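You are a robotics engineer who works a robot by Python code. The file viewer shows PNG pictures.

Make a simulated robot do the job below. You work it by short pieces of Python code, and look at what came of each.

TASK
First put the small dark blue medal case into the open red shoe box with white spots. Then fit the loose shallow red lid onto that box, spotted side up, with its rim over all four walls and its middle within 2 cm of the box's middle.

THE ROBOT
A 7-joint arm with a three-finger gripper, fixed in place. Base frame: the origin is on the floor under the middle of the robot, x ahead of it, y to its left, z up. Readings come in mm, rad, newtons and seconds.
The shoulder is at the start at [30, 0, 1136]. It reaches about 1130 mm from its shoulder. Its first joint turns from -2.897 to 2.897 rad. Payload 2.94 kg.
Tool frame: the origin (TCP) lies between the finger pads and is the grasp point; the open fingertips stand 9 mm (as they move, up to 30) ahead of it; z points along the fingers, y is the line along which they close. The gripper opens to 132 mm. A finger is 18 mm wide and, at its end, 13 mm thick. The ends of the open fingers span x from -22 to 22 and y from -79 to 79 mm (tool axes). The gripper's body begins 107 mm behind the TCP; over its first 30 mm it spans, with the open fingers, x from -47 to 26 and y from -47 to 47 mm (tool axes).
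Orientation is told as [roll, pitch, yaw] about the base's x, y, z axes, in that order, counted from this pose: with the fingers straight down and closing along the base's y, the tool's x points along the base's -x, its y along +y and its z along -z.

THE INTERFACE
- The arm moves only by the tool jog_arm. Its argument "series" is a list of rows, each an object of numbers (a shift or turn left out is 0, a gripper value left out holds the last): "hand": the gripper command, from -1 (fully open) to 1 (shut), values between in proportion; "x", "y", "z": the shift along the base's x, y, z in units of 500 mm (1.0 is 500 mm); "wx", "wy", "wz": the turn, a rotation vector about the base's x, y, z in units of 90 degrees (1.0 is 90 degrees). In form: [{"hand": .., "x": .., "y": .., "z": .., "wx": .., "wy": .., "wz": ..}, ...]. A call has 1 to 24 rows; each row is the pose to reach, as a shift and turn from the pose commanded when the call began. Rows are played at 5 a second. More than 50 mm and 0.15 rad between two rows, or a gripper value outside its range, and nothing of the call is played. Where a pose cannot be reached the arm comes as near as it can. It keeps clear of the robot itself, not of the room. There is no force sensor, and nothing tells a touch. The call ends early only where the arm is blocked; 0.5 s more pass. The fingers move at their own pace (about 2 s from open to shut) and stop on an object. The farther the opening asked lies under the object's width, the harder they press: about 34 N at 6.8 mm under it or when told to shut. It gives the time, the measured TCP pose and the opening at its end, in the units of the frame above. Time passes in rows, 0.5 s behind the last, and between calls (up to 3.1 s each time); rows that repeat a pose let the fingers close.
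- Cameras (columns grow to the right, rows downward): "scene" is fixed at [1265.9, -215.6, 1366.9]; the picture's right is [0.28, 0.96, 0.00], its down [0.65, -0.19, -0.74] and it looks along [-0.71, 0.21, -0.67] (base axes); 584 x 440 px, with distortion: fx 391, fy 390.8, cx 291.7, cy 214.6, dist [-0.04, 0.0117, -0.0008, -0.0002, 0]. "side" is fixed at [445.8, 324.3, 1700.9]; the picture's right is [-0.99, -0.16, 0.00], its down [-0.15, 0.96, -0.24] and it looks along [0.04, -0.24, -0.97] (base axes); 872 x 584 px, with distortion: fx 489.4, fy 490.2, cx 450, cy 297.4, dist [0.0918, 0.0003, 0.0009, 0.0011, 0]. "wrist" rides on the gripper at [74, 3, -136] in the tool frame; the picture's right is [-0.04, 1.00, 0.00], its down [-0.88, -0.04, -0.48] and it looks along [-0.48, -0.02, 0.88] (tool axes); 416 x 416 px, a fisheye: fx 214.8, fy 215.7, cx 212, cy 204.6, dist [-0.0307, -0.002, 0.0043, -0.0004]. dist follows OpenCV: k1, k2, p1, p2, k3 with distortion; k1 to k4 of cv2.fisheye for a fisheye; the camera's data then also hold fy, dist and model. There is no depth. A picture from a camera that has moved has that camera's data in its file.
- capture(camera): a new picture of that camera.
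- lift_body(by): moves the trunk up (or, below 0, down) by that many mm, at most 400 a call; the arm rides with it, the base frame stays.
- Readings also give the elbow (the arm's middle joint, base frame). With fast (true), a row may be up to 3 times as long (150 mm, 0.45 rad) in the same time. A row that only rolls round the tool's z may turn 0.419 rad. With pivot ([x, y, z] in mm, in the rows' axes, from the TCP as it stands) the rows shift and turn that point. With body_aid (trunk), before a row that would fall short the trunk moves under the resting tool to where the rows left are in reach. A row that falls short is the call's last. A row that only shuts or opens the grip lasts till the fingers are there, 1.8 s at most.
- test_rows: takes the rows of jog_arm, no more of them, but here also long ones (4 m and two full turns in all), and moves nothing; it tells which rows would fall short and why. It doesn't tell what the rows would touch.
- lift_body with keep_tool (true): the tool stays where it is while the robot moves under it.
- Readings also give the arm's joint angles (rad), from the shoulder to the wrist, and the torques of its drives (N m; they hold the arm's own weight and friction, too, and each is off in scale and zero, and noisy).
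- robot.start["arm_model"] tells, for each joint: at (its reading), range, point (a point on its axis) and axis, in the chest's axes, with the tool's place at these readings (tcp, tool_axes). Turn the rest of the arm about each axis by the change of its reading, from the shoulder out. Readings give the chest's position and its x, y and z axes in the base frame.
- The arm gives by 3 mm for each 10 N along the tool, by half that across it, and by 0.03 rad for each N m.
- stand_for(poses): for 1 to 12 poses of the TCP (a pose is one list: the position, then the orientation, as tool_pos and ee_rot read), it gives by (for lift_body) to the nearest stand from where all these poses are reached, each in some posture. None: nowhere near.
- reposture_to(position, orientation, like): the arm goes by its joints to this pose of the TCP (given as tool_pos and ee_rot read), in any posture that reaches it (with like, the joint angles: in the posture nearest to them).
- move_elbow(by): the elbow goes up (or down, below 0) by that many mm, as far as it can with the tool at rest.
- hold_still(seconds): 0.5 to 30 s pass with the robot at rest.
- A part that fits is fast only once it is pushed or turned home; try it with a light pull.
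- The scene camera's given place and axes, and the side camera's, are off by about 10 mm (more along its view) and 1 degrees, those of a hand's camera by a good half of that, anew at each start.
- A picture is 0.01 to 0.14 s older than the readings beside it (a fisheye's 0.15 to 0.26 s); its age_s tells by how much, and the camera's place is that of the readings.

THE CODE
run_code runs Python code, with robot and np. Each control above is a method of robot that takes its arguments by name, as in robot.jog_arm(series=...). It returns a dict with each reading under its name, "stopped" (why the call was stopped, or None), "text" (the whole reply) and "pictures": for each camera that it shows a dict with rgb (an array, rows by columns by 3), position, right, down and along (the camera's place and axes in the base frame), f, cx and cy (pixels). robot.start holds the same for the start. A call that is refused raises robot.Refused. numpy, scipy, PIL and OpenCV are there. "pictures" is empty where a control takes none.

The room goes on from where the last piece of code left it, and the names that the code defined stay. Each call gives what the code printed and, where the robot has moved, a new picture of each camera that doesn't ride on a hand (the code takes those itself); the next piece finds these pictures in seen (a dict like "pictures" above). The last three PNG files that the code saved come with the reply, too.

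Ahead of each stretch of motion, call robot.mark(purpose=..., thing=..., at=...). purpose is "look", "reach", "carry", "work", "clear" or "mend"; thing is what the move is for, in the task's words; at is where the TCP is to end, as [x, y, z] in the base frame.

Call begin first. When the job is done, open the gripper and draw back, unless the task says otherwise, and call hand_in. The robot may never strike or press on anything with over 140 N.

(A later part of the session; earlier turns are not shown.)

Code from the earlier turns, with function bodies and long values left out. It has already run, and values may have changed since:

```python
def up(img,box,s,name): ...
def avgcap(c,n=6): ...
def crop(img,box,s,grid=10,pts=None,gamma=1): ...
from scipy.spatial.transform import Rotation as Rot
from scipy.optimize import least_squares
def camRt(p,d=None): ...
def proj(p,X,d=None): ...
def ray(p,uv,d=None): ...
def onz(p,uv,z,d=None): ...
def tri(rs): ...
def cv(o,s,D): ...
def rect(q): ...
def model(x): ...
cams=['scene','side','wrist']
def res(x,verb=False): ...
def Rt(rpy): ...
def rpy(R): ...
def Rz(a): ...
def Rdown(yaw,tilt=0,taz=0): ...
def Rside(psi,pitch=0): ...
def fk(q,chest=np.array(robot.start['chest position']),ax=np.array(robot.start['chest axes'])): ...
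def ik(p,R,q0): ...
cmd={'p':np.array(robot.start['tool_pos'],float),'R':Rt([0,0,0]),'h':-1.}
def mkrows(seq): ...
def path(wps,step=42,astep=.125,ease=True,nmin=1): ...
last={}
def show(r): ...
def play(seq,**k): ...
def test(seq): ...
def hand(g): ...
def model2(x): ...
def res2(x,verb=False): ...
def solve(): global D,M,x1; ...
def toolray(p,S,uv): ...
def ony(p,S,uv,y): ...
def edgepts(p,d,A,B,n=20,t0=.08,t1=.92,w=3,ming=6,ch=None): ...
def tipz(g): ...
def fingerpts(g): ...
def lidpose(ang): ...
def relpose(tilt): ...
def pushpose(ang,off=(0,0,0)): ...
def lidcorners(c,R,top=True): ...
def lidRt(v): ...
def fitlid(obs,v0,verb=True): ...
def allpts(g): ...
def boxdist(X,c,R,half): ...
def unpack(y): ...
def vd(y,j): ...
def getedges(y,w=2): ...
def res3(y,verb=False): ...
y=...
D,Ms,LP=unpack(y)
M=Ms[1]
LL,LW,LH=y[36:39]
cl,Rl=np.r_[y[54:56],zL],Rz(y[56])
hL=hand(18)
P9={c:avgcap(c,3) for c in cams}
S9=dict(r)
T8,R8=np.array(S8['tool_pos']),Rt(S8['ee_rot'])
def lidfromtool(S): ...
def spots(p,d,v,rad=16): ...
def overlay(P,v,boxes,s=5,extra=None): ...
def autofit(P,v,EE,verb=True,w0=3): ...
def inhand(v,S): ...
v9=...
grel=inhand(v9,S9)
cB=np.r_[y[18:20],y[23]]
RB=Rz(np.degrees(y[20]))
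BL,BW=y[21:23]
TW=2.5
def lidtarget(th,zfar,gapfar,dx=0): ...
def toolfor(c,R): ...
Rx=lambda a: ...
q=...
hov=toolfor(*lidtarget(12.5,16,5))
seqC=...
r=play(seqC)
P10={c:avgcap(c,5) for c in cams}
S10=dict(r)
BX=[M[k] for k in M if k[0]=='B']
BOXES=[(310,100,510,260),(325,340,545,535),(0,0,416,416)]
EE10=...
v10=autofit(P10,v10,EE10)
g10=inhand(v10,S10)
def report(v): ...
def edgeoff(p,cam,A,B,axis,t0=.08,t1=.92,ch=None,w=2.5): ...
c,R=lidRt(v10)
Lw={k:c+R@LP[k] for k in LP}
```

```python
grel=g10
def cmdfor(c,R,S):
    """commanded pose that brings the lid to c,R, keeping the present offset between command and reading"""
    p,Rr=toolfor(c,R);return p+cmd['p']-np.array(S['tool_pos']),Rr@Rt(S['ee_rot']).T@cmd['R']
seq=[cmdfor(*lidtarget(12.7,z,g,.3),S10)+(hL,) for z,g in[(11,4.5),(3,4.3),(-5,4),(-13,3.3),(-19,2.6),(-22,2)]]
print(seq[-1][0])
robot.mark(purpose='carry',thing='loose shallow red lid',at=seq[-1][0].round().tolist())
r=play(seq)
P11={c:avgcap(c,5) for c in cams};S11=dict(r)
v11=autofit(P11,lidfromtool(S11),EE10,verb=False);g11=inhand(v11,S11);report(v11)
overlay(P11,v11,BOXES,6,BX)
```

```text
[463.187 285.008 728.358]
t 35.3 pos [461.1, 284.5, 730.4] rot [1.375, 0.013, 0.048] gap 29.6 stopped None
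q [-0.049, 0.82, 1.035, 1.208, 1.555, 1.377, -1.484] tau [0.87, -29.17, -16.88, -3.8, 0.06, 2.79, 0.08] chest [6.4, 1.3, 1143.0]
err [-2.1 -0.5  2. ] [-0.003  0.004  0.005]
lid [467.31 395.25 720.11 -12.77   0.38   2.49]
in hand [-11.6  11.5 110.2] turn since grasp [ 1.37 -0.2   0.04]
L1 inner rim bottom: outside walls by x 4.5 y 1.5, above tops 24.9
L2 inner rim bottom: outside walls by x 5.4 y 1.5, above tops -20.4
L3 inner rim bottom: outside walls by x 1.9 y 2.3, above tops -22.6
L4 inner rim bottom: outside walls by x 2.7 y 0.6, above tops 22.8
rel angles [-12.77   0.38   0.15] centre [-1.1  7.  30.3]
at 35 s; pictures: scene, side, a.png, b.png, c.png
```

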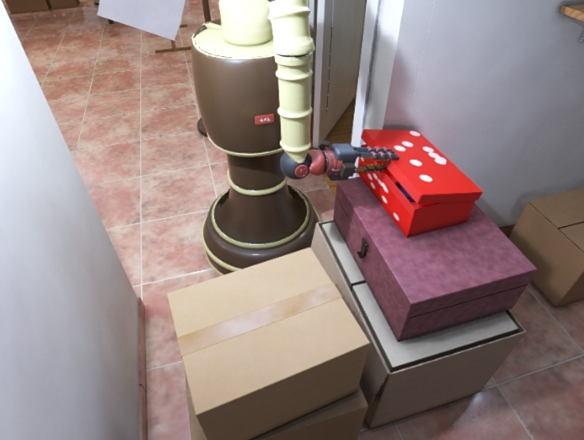

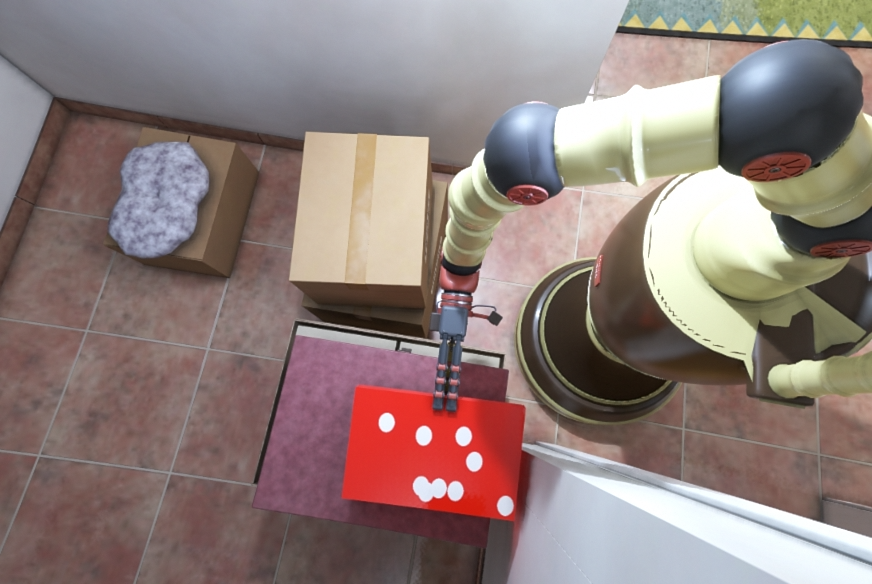

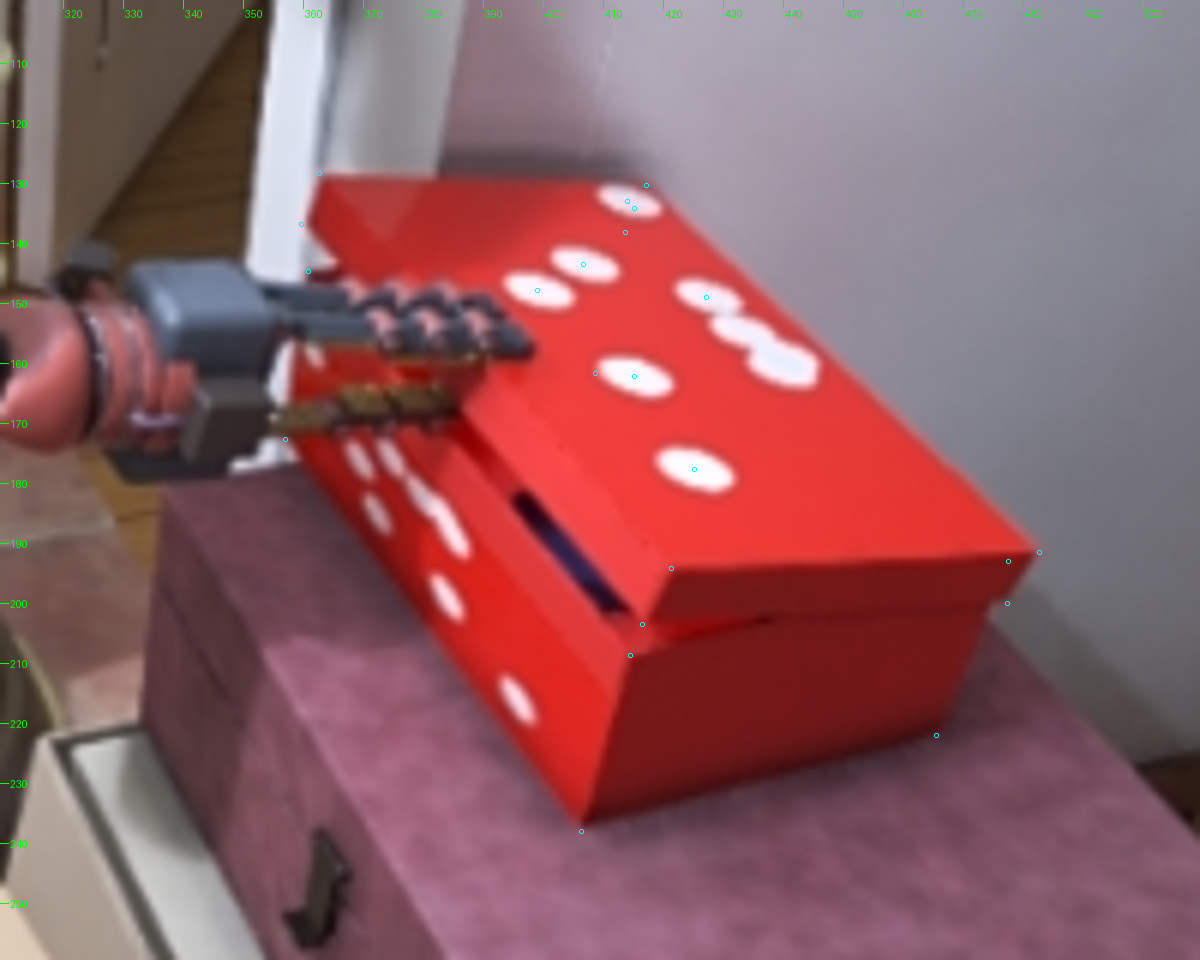

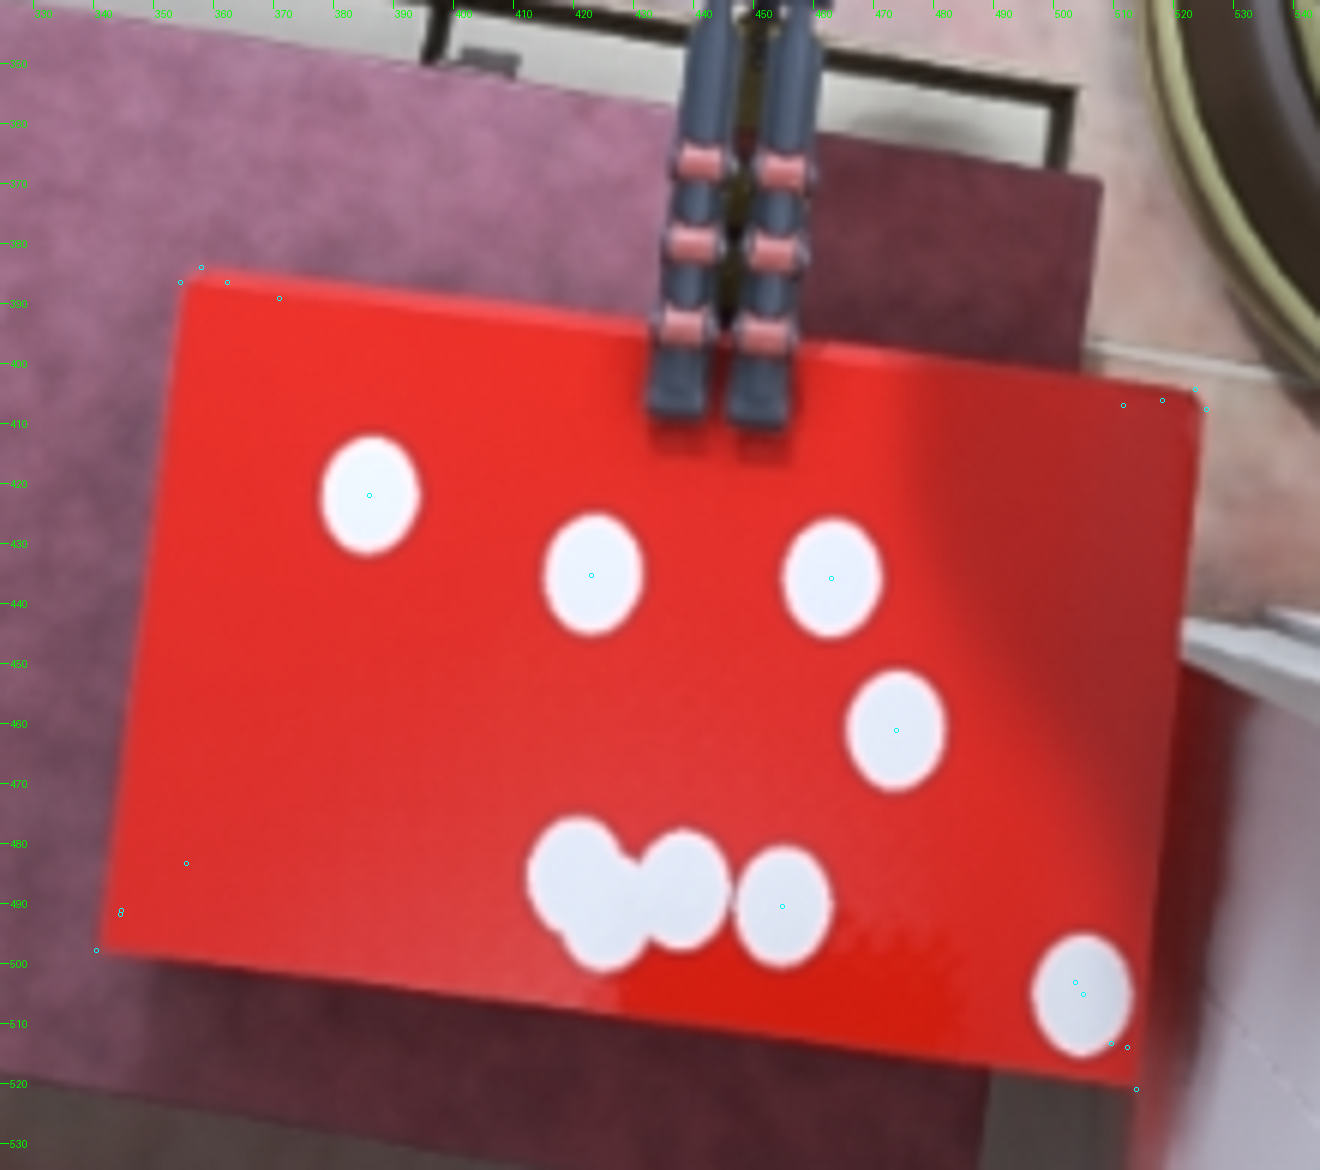

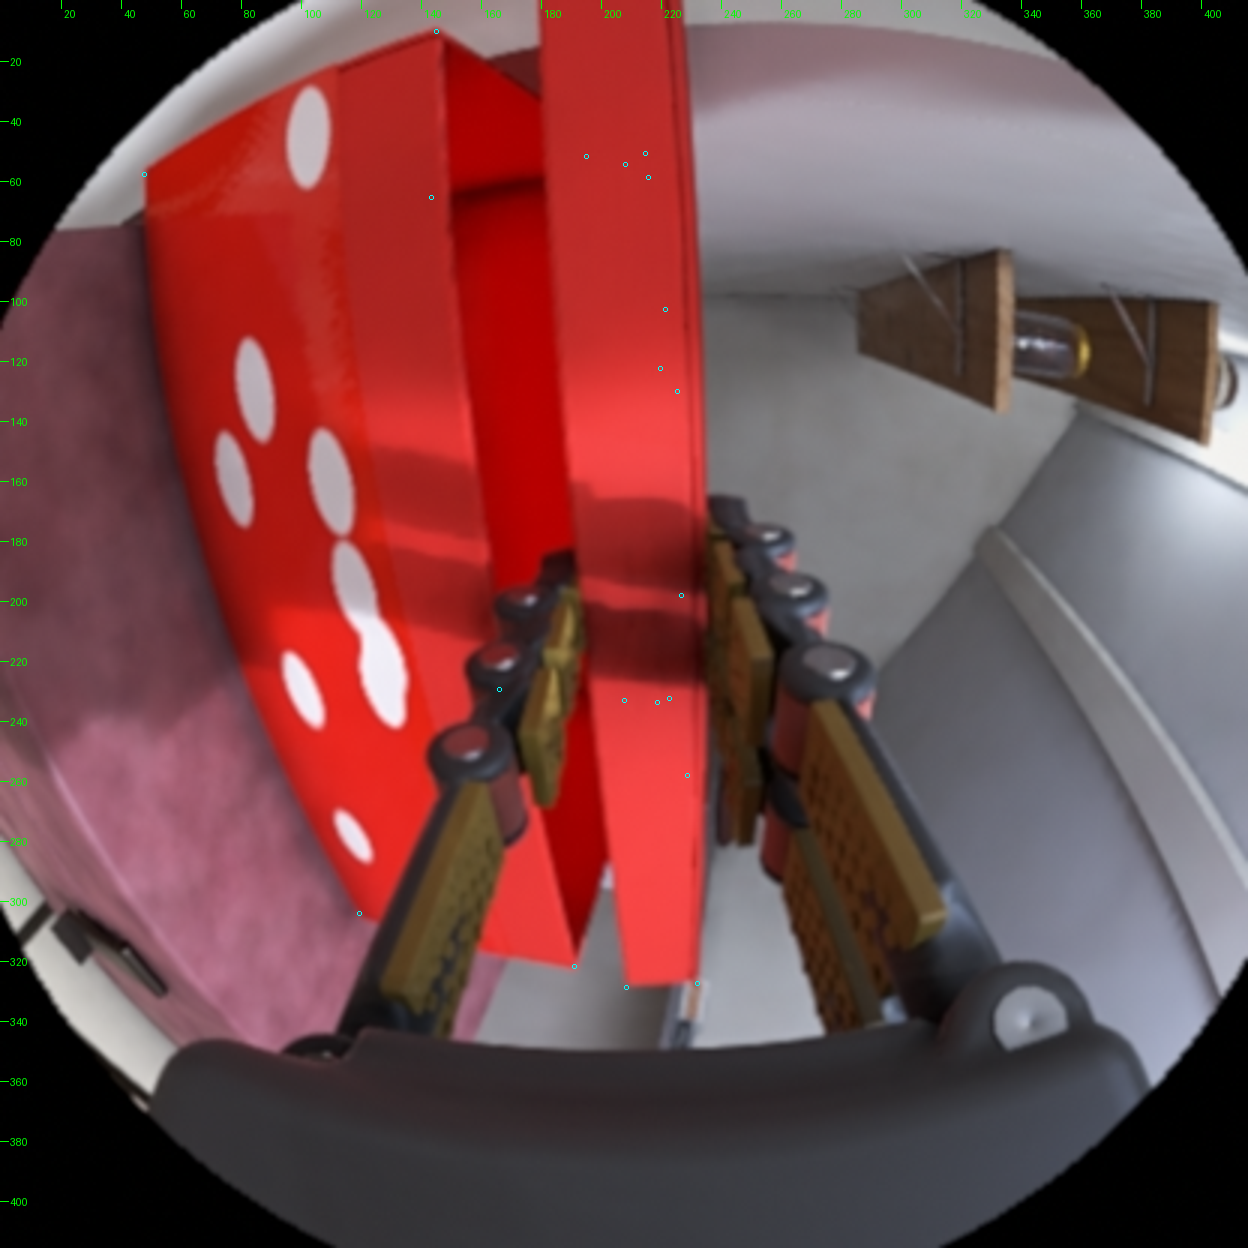

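```python
def thumb(S,tz=None):
    T,R=np.array(S['tool_pos']),Rt(S['ee_rot']);g=S['finger_gap'];tz=tz or tipz(g)
    for nm,p in dict(thumb_up=[0,-g/2,tz],thumb_low=[0,-g/2-13,tz],fingers=[0,g/2,tz]).items():
        a=RB.T@(T+R@p-cB);print(nm,'outside near wall by %.1f, above top %.1f'%(-a[1]-BW/2,a[2]))
thumb(S11)
p0,Rc=cmd['p'].copy(),cmd['R']
def at(dx,dy,dz,g): return (p0+RB@[dx,dy,dz],Rc,hand(g) if g else hL)
seq=[at(1,-2.8,-.7,0),at(1,-2.8,-.7,40),at(1,-7,.5,40),at(1,-13,1.5,40),at(1,-18.5,1.5,40),at(1,-21,1,40)]
robot.mark(purpose='work',thing='loose shallow red lid',at=(p0+RB@[1,-21,-34]).round().tolist())
r=play(seq)
P12={c:avgcap(c,5) for c in cams};S12=dict(r);thumb(S12)
v12=v11+[0,-2.5,-5,1,0,0]
v12=autofit(P12,v12,EE10,verb=False);report(v12)
overlay(P12,v12,BOXES,6,BX)
```

```text
thumb_up outside near wall by -21.2, above top 20.4
thumb_low outside near wall by -18.7, above top 7.6
fingers outside near wall by -27.0, above top 49.4
t 37.3 pos [463.6, 264.1, 731.6] rot [1.373, 0.014, 0.047] gap 39.9 stopped None
q [0.0, 0.819, 1.031, 1.21, 1.508, 1.381, -1.478] tau [-0.5, -28.46, -16.69, -2.57, 0.19, 2.74, 0.06] chest [6.5, 1.0, 1143.0]
err [-1.4  0.   2.2] [-0.005  0.005  0.004]
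thumb_up outside near wall by -0.2, above top 16.3
thumb_low outside near wall by 2.4, above top 3.6
fingers outside near wall by -8.0, above top 55.5
lid [468.55 392.54 714.21 -12.22  -0.01   2.58]
L1 inner rim bottom: outside walls by x 3.2 y 4.4, above tops 16.9
L2 inner rim bottom: outside walls by x 4.0 y -1.1, above tops -26.5
L3 inner rim bottom: outside walls by x 3.2 y 0.3, above tops -26.5
L4 inner rim bottom: outside walls by x 4.1 y 3.0, above tops 17.0
rel angles [-12.22  -0.01   0.24] centre [-0.   4.3 24.4]
at 37 s; pictures: scene, side, a.png, b.png, c.png
```

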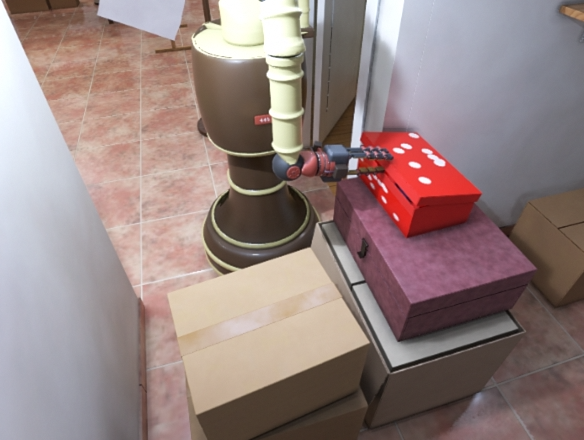

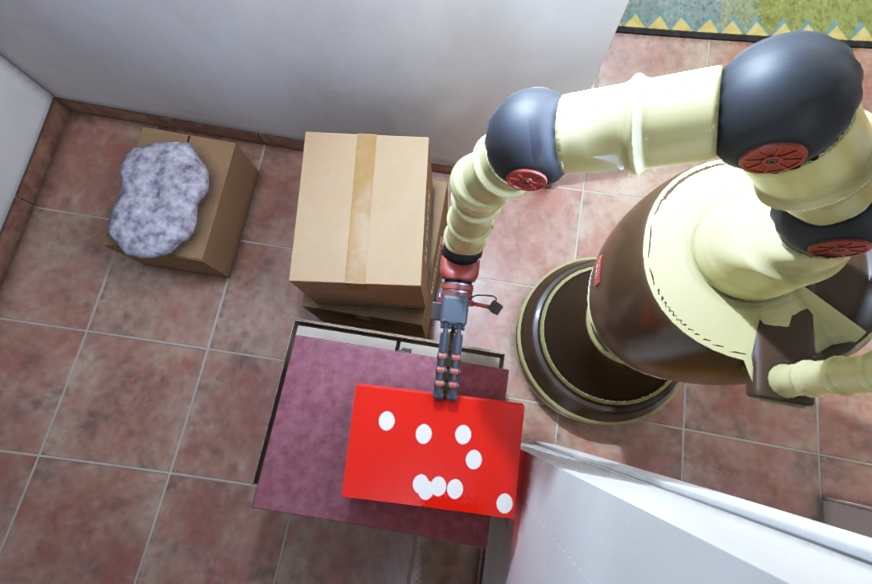

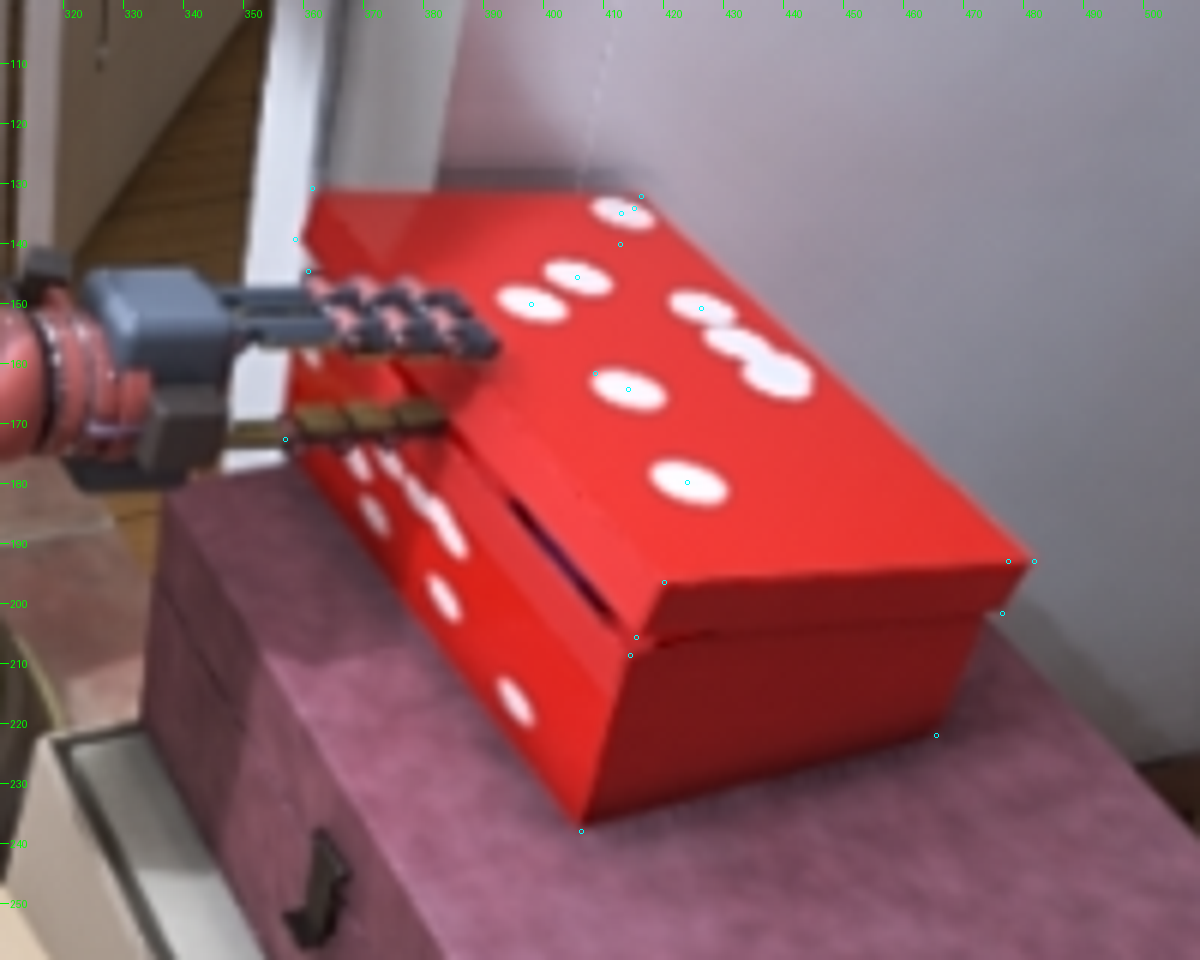

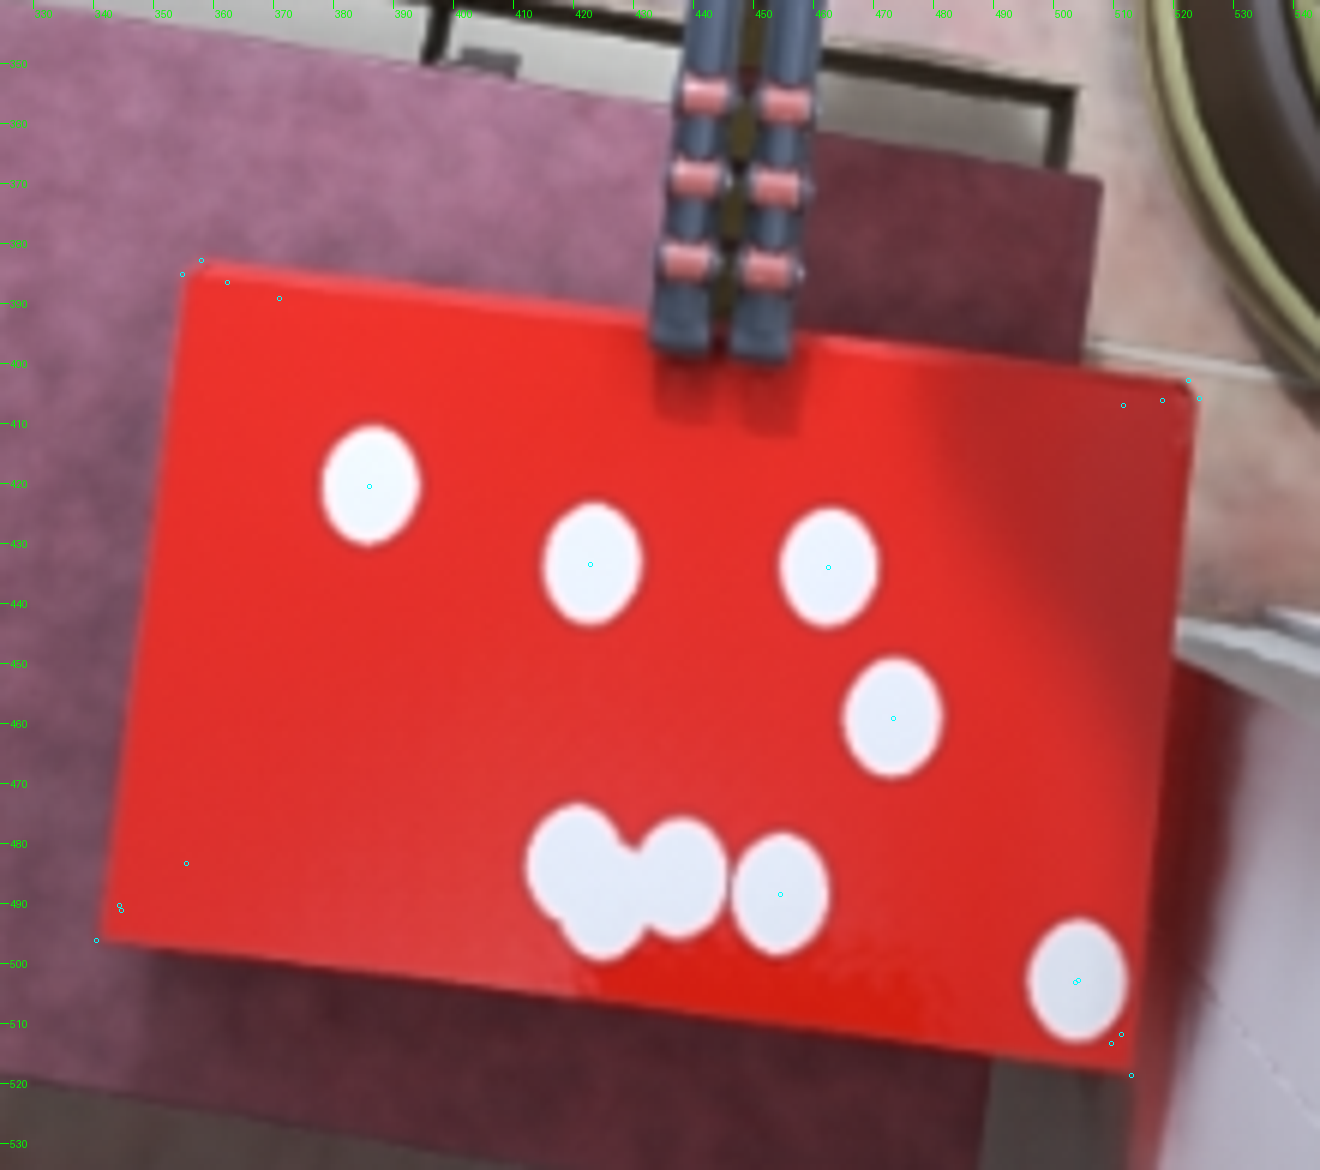

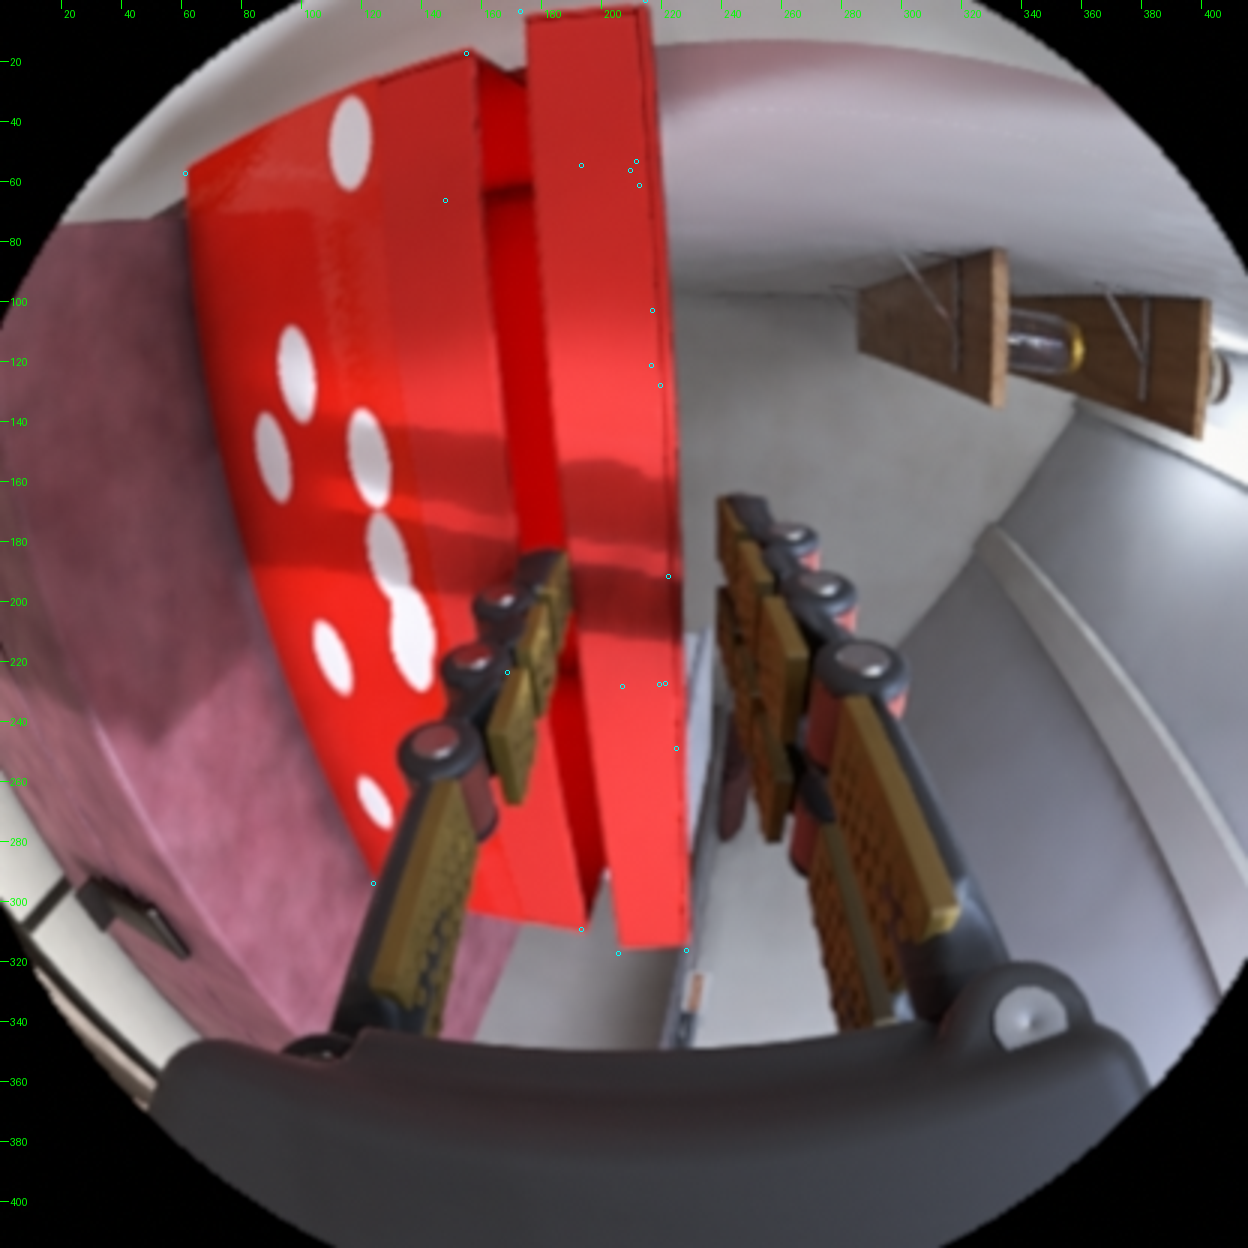

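```python
p0,Rc=cmd['p'].copy(),cmd['R']
seq=[at(0,-.3,-1.5,50),at(0,-.4,-6,58),at(0,-.4,-13,58),at(0,-.4,-21,58),at(0,-.4,-29,58),at(0,-.4,-35,58),at(0,-1,-39,58)]
r=play(seq)
P13={c:avgcap(c,5) for c in cams};S13=dict(r);thumb(S13)
v13=np.r_[cB+[0,-1,2.5],0,0,2.5]
EE13={'scene':[('L1','L2',.05,.8),('L2','L3',.15,.95),('L3','L4'),('L3','L3b',.2,.8),('L1','L1b',.2,.8)],'side':[('L1','L2',.03,.25),('L1','L2',.45,.95),('L3','L4'),('L2','L3'),('L1','L4',.6,.95),('L1','L4',.05,.35)]}
v13=autofit(P13,v13,EE13,verb=False);report(v13)
overlay(P13,v13,BOXES,6,BX)
```

```text
t 39.0 pos [463.4, 263.1, 694.9] rot [1.39, 0.006, 0.049] gap 58.9 stopped None
q [0.002, 0.937, 1.014, 1.117, 1.506, 1.396, -1.492] tau [1.16, -25.79, -12.74, -2.52, 0.31, 0.15, 0.16] chest [4.8, 0.9, 1142.6]
err [-1.7  0.   4.5] [ 0.013 -0.002  0.006]
thumb_up outside near wall by 2.4, above top -29.2
thumb_low outside near wall by 4.7, above top -42.0
fingers outside near wall by -8.2, above top 28.7
lid [468.72 389.99 706.43  -6.99  -0.03   2.32]
L1 inner rim bottom: outside walls by x 3.6 y 5.1, above tops -0.6
L2 inner rim bottom: outside walls by x 3.5 y 1.4, above tops -25.6
L3 inner rim bottom: outside walls by x 3.8 y 1.3, above tops -25.4
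L4 inner rim bottom: outside walls by x 3.7 y 5.2, above tops -0.4
rel angles [-6.99 -0.03 -0.01] centre [ 0.1  1.7 16.6]
at 39 s; pictures: scene, side, a.png, b.png, c.png
```

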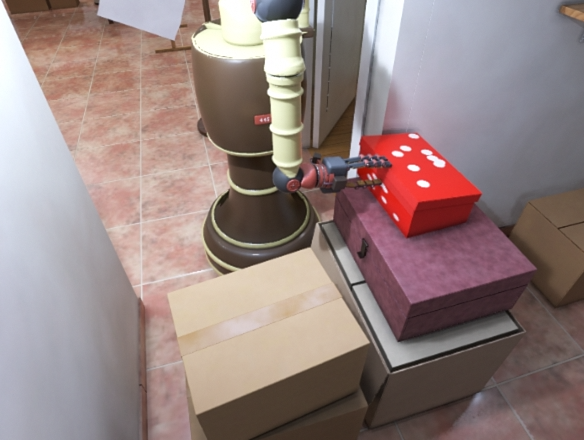

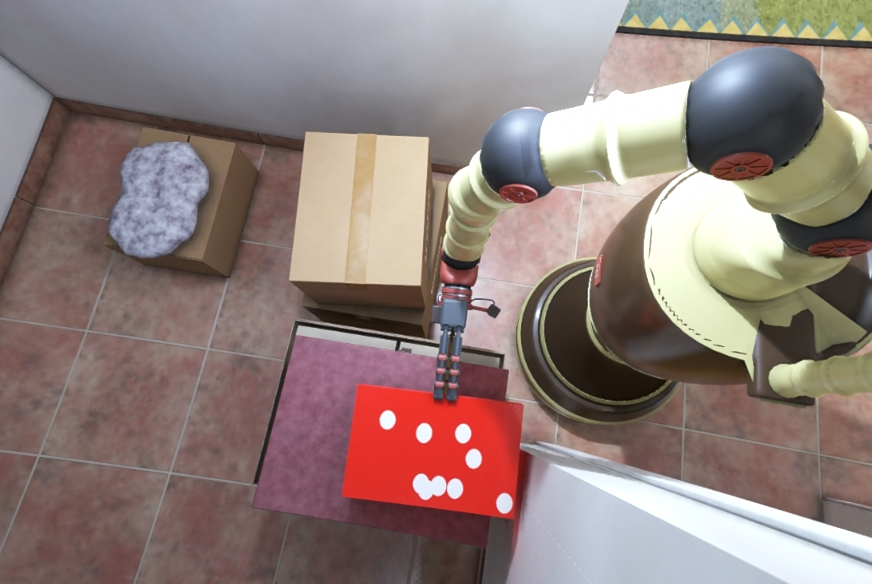

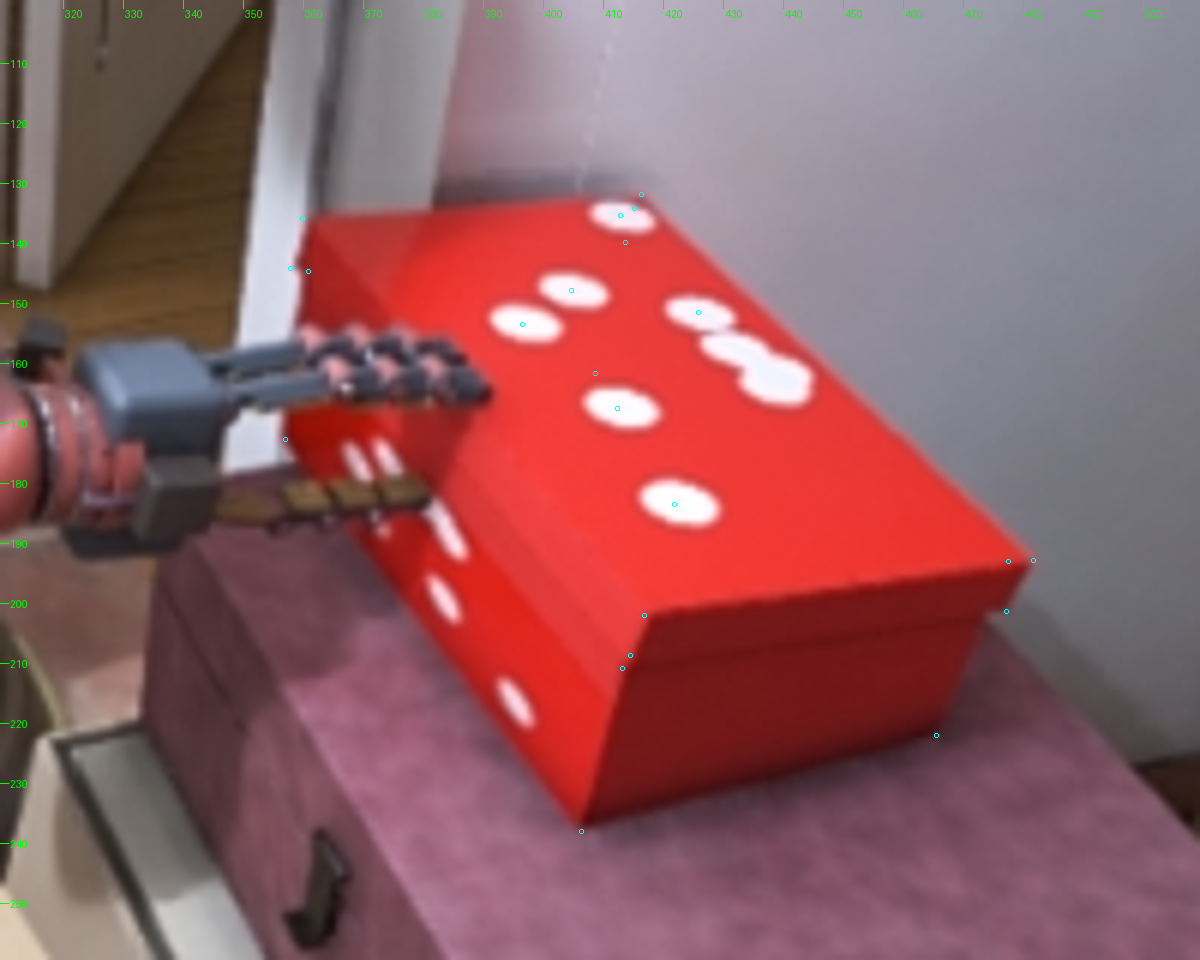

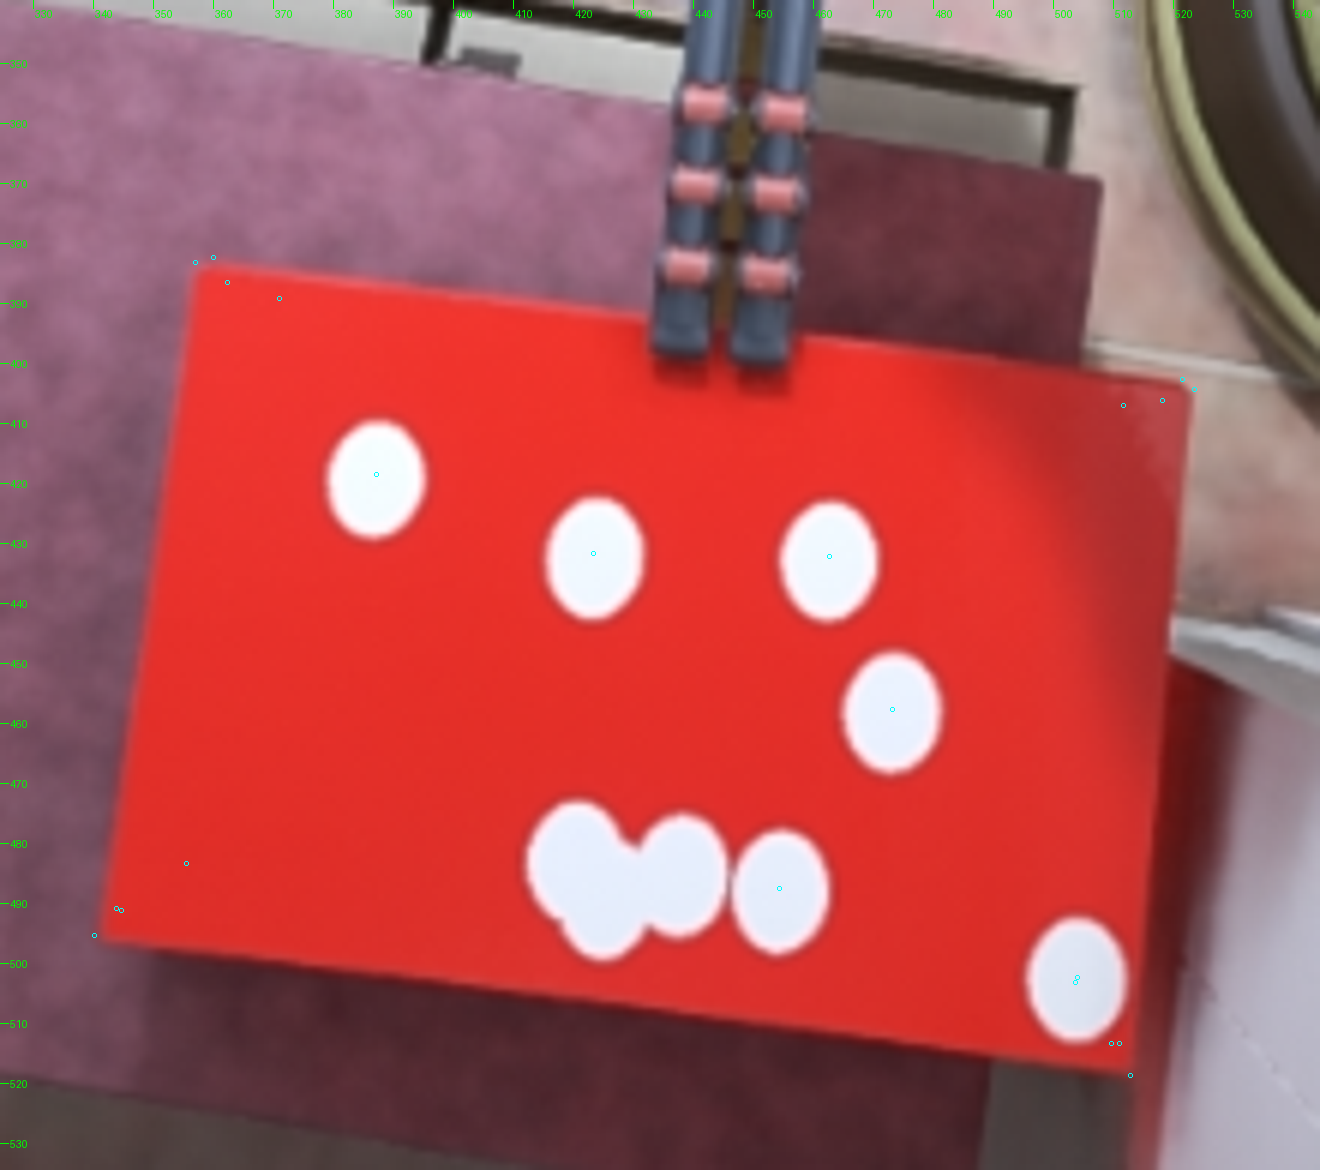

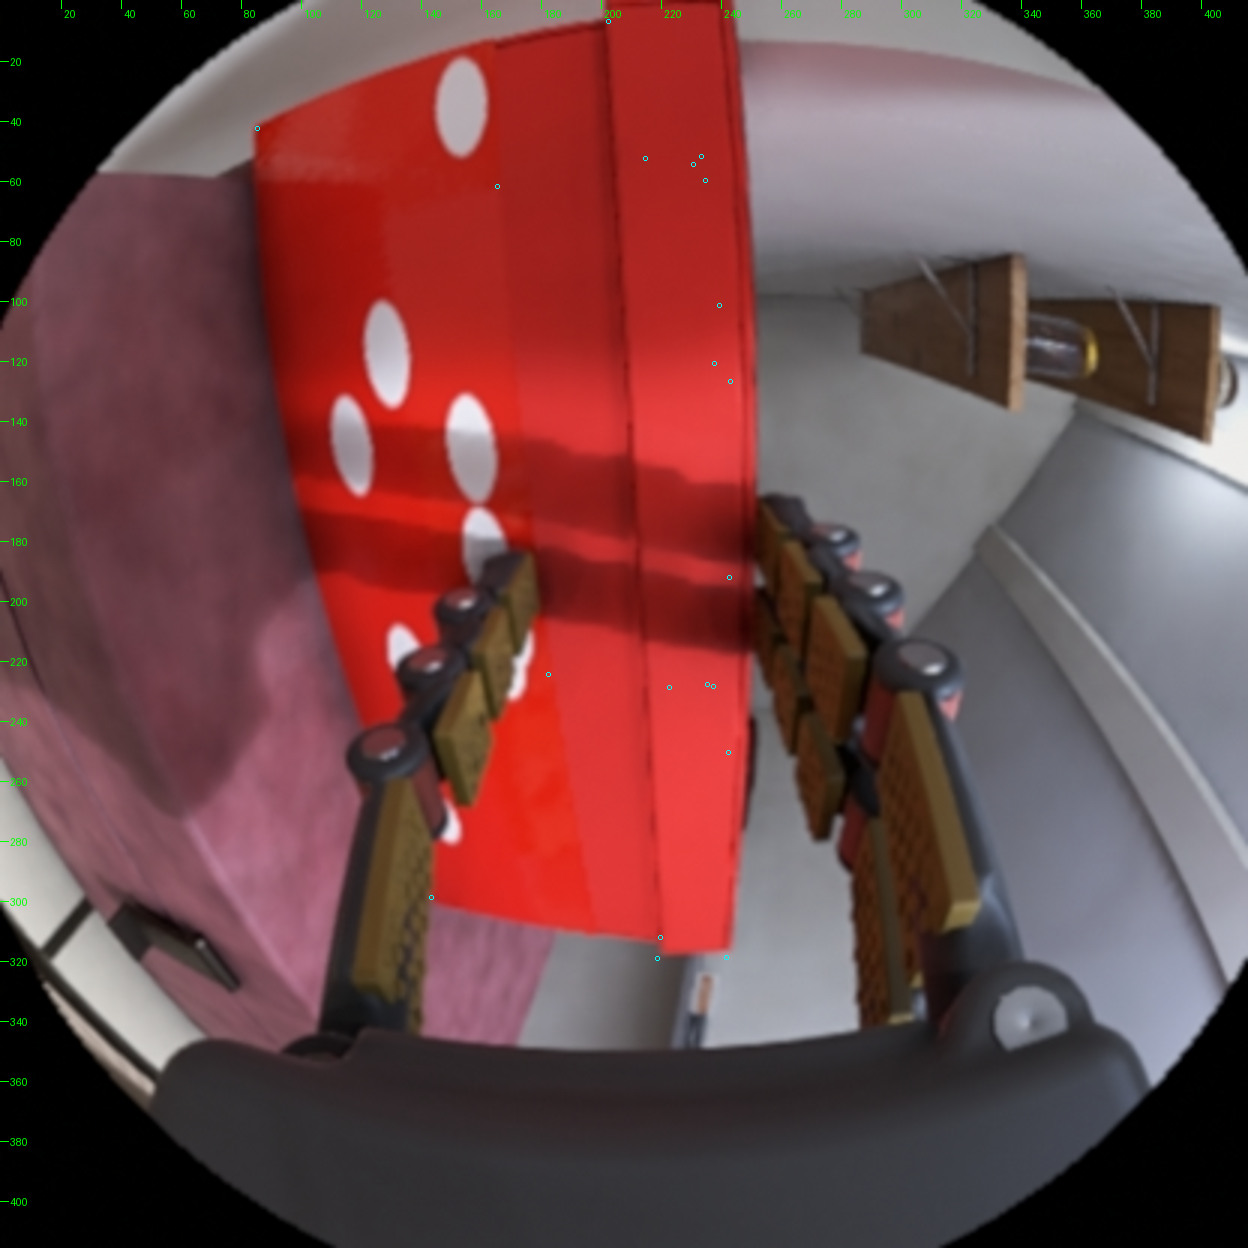

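```python
p0,Rc=cmd['p'].copy(),cmd['R'].copy()
pv=p0+Rc@[0,-29.5,28]
seq=[]
for a in[1.2,2.8,4.4,6]:
    Q=Rot.from_rotvec(RB[:,0]*np.radians(a)).as_matrix();seq.append((pv+Q@(p0-pv)+[0,0,.1*a],Q@Rc,hand(58)))
print(seq[-1][0],rpy(seq[-1][1]))
robot.mark(purpose='mend',thing='loose shallow red lid',at=seq[-1][0].round().tolist())
r=play(seq)
P14={c:avgcap(c,5) for c in cams};S14=dict(r);thumb(S14)
v14=np.r_[cB+[0,-1,2.5],0,0,2.4]
overlay(P14,v14,BOXES,6,BX)
```

```text
[465.226 259.602 688.49 ] [1.482 0.008 0.044]
t 40.2 pos [462.4, 260.2, 690.0] rot [1.48, 0.01, 0.046] gap 57.7 stopped None
q [0.019, 1.018, 1.0, 1.056, 1.497, 1.485, -1.497] tau [0.61, -30.15, -14.79, -3.31, -0.01, 2.76, 0.03] chest [6.5, 1.2, 1142.9]
err [-2.8  0.6  1.5] [-0.002  0.002  0.002]
thumb_up outside near wall by 2.1, above top -31.2
thumb_low outside near wall by 3.3, above top -44.2
fingers outside near wall by -3.1, above top 26.2
at 40 s; pictures: scene, side, a.png, b.png, c.png
```

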